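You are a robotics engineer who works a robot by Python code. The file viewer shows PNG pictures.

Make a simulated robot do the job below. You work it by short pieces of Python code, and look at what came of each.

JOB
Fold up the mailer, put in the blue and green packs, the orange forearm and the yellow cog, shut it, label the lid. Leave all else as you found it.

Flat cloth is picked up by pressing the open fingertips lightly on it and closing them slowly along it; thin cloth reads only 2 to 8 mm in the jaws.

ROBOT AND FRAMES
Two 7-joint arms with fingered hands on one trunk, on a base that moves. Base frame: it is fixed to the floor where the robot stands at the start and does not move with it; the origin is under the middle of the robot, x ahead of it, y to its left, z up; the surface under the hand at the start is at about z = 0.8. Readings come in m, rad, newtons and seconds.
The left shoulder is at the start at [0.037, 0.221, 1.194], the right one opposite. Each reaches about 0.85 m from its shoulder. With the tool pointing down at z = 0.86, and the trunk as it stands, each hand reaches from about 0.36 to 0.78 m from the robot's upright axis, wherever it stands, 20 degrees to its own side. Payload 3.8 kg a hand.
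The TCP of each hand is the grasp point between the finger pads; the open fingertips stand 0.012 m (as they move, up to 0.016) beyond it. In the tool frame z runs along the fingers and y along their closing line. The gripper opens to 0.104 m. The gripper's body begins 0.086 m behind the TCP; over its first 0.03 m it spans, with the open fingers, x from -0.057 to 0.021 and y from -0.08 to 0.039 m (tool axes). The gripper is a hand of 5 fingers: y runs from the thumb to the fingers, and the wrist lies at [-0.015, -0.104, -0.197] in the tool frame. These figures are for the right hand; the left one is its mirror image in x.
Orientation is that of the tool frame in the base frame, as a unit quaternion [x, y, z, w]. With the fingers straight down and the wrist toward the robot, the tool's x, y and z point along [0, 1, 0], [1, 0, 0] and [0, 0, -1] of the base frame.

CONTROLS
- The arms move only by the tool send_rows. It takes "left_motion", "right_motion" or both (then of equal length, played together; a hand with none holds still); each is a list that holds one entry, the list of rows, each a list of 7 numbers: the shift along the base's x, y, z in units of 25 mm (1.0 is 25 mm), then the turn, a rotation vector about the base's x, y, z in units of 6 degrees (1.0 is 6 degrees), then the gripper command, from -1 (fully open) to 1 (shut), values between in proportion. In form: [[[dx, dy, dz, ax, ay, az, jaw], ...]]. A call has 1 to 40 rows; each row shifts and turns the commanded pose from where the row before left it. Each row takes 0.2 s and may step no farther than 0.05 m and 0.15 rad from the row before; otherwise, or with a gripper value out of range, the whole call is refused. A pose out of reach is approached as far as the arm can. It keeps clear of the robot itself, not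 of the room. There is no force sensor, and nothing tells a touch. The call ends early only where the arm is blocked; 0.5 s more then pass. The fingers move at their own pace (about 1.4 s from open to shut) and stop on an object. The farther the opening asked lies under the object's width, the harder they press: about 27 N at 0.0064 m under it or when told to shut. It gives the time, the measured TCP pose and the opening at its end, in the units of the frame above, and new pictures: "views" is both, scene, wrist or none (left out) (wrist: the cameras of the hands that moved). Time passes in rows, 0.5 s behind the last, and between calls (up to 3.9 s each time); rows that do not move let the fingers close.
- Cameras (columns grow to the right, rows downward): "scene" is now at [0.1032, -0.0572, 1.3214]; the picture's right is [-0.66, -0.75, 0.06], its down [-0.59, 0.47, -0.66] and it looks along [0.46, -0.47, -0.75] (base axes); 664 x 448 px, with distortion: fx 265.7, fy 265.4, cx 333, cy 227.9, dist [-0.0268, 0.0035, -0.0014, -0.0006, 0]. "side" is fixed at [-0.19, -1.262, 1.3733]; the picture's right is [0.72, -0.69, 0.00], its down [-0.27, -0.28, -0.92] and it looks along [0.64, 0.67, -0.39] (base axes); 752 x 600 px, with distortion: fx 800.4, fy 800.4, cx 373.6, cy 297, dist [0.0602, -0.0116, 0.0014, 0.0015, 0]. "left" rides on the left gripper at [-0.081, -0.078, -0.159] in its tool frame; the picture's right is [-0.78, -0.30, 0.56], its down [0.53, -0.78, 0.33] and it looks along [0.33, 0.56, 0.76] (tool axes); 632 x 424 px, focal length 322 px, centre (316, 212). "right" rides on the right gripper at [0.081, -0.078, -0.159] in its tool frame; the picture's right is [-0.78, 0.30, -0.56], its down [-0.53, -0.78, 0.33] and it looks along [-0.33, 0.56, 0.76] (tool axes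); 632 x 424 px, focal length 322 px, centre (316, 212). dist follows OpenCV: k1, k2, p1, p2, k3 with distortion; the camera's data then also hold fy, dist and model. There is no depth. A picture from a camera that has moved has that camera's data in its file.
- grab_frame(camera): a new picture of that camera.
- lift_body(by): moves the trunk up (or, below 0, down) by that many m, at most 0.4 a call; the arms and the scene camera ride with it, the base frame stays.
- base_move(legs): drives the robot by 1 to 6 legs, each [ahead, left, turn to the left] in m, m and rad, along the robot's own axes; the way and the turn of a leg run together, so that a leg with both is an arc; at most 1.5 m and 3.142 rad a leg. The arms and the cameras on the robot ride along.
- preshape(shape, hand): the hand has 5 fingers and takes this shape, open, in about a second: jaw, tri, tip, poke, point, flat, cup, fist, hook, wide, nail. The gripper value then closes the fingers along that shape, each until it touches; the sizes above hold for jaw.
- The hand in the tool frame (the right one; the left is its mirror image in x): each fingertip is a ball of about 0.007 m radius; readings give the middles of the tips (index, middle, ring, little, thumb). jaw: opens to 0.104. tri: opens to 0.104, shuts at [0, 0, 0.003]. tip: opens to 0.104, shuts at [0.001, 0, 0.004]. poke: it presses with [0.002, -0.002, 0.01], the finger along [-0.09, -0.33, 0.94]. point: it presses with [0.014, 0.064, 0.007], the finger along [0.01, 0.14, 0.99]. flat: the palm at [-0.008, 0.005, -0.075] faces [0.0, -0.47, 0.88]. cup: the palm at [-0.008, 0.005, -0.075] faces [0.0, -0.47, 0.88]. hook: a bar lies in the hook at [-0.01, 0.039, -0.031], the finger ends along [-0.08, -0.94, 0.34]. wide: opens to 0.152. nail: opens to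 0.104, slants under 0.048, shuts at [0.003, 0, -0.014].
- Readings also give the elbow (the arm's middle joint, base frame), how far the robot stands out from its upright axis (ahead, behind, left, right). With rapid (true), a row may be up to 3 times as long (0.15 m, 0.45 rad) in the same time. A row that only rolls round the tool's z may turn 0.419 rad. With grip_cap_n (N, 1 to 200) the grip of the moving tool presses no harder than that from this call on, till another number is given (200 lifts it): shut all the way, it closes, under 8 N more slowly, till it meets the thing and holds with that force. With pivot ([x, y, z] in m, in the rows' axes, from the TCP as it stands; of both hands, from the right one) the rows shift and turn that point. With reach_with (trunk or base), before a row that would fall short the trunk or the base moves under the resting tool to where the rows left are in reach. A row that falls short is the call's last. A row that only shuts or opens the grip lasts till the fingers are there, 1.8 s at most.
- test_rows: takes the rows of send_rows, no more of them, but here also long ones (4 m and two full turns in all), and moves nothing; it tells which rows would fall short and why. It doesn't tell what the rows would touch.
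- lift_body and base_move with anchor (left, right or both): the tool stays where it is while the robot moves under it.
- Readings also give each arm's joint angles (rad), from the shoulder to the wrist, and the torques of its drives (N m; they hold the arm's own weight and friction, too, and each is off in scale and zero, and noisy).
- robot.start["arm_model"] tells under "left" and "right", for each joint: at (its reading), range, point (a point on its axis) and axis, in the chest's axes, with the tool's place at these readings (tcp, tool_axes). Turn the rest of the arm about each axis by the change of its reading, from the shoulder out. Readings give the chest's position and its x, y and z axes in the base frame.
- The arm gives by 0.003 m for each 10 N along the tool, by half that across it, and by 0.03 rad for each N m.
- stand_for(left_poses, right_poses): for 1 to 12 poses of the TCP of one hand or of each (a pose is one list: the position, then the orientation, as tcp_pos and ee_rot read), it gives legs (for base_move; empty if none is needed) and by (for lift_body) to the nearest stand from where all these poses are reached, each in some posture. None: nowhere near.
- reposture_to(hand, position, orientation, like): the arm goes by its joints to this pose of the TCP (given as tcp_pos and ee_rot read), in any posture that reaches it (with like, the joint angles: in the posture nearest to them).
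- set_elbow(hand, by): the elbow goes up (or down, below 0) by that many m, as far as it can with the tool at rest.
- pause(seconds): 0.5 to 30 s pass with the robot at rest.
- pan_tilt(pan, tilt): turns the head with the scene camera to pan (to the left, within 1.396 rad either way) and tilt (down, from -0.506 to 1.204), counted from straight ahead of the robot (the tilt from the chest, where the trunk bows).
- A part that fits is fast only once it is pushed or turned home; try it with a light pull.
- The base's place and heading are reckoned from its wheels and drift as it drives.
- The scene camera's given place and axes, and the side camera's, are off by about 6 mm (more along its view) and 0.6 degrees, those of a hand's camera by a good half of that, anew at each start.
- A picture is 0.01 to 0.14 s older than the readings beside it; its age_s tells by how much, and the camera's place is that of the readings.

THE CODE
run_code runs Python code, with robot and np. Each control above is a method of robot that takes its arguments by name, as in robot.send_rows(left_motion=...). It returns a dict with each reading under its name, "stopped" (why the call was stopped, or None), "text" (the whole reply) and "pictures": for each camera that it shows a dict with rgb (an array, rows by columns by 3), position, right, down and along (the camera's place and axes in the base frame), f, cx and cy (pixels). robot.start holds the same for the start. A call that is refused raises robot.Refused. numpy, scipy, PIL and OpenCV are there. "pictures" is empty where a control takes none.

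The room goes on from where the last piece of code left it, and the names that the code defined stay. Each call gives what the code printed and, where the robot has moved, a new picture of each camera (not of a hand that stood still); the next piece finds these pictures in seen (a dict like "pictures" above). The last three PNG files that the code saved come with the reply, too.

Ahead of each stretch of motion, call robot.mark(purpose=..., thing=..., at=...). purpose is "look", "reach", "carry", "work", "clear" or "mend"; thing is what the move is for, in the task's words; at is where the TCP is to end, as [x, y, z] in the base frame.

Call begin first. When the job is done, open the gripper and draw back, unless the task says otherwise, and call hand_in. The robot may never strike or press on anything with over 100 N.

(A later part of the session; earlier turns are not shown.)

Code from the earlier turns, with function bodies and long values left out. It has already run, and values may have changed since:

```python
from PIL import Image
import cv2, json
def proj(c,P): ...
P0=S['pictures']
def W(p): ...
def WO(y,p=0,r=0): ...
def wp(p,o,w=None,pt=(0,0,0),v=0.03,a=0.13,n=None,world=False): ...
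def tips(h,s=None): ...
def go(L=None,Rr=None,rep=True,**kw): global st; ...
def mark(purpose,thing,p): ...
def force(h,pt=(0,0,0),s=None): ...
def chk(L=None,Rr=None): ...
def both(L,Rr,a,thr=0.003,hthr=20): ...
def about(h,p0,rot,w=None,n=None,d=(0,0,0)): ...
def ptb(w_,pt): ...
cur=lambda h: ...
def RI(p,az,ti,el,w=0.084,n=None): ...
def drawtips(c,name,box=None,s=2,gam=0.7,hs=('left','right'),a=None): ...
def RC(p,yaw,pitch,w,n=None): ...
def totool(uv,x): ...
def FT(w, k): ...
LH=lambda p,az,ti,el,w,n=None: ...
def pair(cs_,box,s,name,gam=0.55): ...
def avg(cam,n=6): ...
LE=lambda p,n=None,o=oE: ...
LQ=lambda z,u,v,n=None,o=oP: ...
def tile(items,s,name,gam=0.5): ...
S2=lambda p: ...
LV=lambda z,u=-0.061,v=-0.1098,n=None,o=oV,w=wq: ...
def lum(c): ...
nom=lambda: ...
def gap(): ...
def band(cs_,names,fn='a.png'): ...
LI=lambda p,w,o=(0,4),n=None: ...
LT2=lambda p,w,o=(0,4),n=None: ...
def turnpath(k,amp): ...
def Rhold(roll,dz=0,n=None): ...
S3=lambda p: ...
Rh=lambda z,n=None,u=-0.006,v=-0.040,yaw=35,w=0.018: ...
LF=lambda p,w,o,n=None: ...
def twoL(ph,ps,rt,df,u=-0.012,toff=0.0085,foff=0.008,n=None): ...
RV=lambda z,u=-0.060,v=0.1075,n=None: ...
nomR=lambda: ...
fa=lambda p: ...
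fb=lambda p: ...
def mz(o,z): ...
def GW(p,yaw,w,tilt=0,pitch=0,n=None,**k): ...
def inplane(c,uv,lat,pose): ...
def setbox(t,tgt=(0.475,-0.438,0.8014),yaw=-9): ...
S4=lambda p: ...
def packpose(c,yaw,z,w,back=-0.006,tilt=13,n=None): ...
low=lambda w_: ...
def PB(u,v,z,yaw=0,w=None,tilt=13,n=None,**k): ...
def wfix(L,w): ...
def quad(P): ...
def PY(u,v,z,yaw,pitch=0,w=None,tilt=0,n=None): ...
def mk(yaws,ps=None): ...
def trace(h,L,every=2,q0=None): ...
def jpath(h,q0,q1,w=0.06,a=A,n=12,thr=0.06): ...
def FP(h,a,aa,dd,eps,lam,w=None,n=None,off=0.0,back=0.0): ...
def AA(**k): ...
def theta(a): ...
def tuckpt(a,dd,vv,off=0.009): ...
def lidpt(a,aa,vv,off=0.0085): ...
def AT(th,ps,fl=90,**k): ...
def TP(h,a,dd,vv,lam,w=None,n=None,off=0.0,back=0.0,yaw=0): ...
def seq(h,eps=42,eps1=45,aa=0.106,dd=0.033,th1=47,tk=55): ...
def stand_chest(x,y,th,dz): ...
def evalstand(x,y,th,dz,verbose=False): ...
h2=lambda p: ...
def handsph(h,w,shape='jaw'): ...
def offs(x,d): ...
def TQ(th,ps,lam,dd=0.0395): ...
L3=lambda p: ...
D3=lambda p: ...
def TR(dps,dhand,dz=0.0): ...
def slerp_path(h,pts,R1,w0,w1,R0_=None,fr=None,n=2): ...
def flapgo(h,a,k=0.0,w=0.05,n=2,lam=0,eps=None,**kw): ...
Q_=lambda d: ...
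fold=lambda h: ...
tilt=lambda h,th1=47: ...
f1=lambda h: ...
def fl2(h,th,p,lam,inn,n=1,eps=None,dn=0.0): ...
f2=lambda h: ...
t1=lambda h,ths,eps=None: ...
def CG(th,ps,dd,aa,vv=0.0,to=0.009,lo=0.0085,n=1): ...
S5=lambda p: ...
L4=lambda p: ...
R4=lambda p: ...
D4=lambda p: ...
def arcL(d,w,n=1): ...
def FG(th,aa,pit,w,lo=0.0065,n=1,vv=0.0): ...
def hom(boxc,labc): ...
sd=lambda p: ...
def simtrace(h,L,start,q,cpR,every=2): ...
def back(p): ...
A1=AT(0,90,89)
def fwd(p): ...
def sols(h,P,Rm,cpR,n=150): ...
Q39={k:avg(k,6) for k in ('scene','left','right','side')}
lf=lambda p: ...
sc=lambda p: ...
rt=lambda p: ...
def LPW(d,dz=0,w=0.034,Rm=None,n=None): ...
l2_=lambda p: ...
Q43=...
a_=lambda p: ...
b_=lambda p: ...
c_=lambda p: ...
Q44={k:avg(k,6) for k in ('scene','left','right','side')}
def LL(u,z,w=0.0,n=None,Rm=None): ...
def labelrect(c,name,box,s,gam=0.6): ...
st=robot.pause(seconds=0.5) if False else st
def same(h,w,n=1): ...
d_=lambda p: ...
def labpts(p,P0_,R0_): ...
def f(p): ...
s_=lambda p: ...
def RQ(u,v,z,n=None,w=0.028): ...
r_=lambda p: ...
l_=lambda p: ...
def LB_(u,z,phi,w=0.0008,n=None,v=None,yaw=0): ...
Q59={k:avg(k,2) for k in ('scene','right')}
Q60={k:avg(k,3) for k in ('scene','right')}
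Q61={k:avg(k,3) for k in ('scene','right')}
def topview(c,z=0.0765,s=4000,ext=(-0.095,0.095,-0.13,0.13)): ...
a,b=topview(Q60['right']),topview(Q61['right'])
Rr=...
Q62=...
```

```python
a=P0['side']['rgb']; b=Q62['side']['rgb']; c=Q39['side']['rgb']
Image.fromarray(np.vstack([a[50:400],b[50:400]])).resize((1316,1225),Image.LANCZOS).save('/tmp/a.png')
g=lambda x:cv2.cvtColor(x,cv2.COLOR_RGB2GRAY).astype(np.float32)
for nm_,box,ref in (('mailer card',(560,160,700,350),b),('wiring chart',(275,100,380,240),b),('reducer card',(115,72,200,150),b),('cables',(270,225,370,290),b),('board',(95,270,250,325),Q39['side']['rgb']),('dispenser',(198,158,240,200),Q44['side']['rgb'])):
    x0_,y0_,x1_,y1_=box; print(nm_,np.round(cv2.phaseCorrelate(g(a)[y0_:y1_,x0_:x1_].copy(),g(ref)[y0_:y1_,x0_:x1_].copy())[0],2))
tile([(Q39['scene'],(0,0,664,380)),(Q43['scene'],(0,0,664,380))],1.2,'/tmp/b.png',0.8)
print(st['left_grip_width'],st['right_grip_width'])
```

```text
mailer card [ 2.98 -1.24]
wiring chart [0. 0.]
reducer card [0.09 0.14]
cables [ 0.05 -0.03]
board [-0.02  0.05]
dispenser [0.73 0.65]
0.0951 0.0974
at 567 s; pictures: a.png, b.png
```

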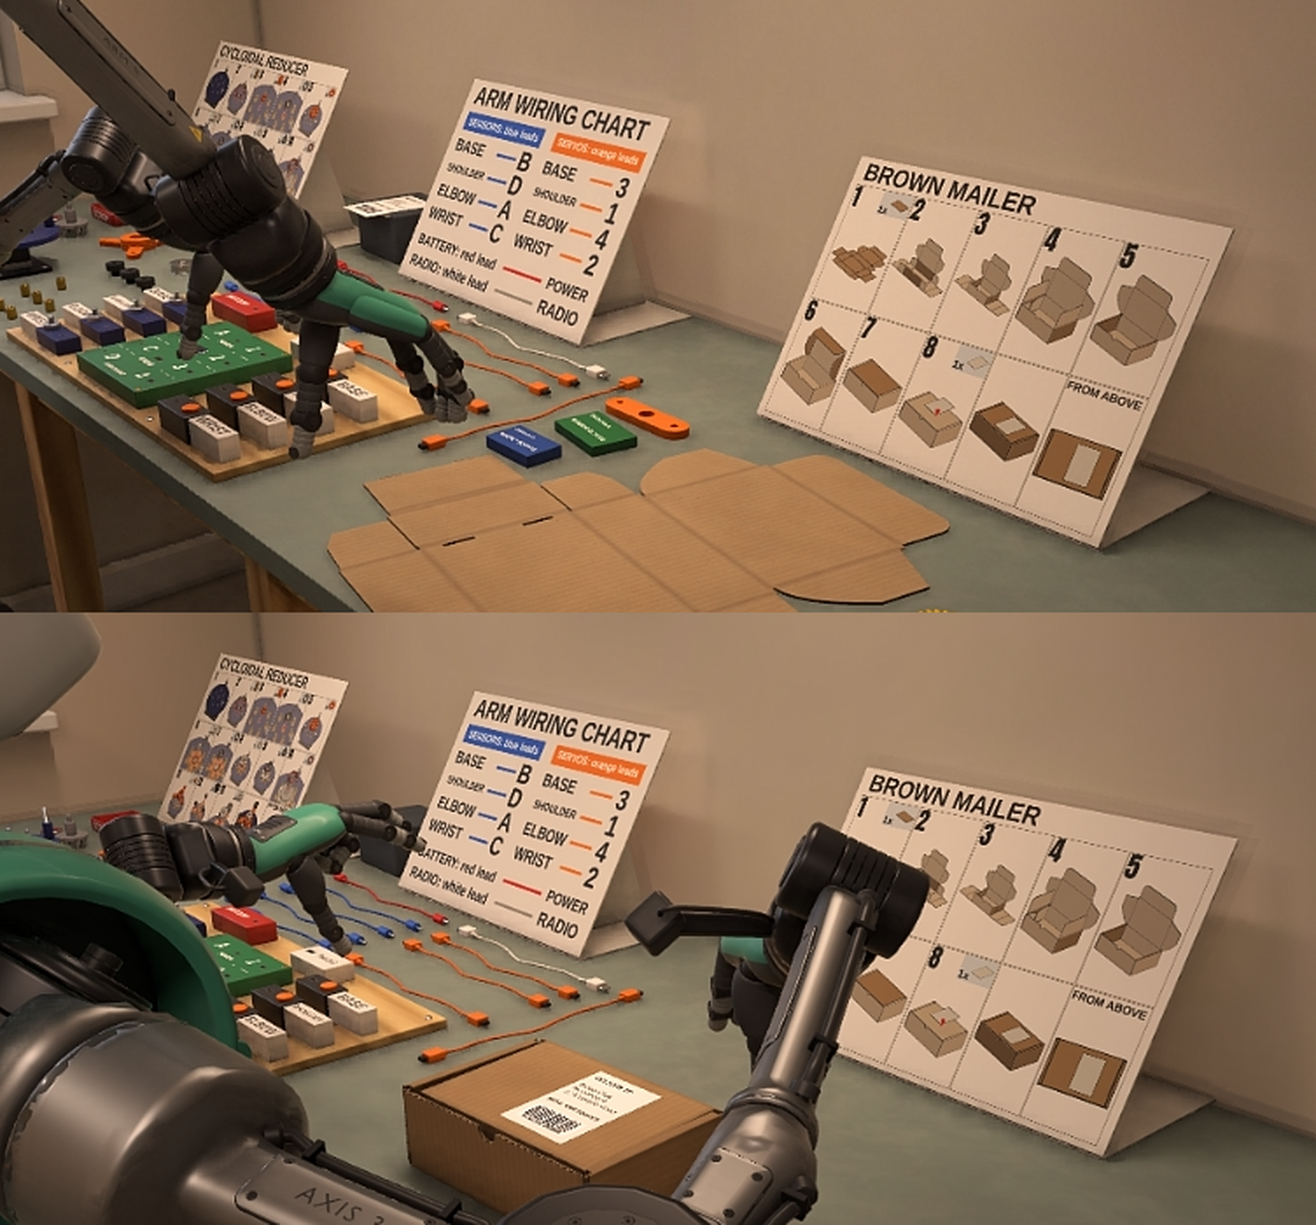

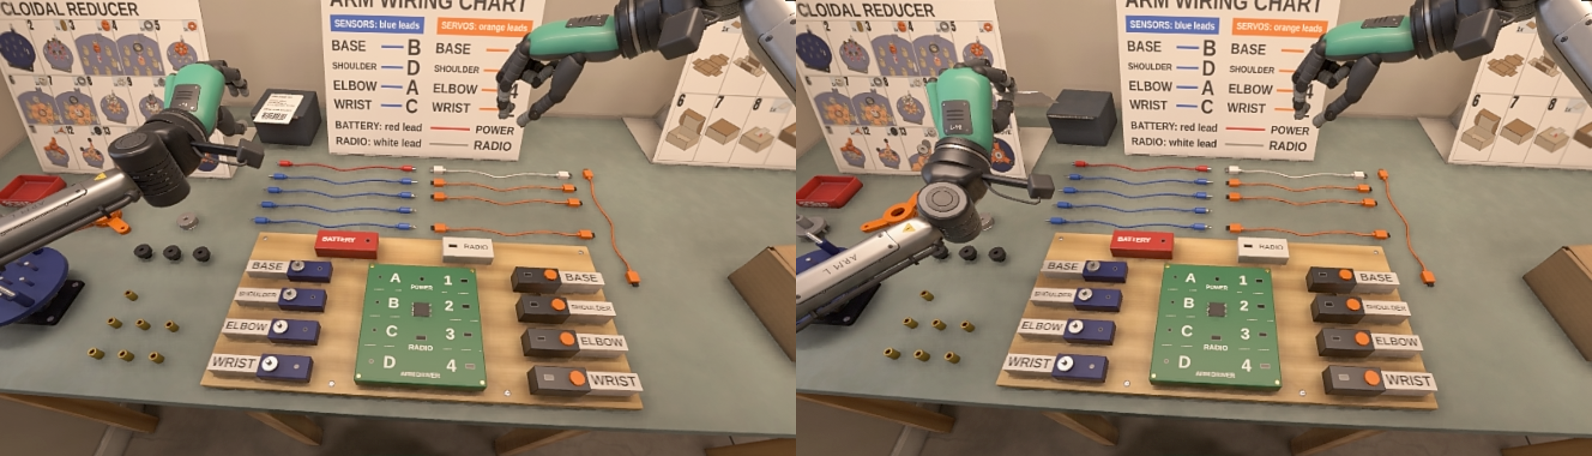

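Request:
hand_in()

```text
Handed in.
```

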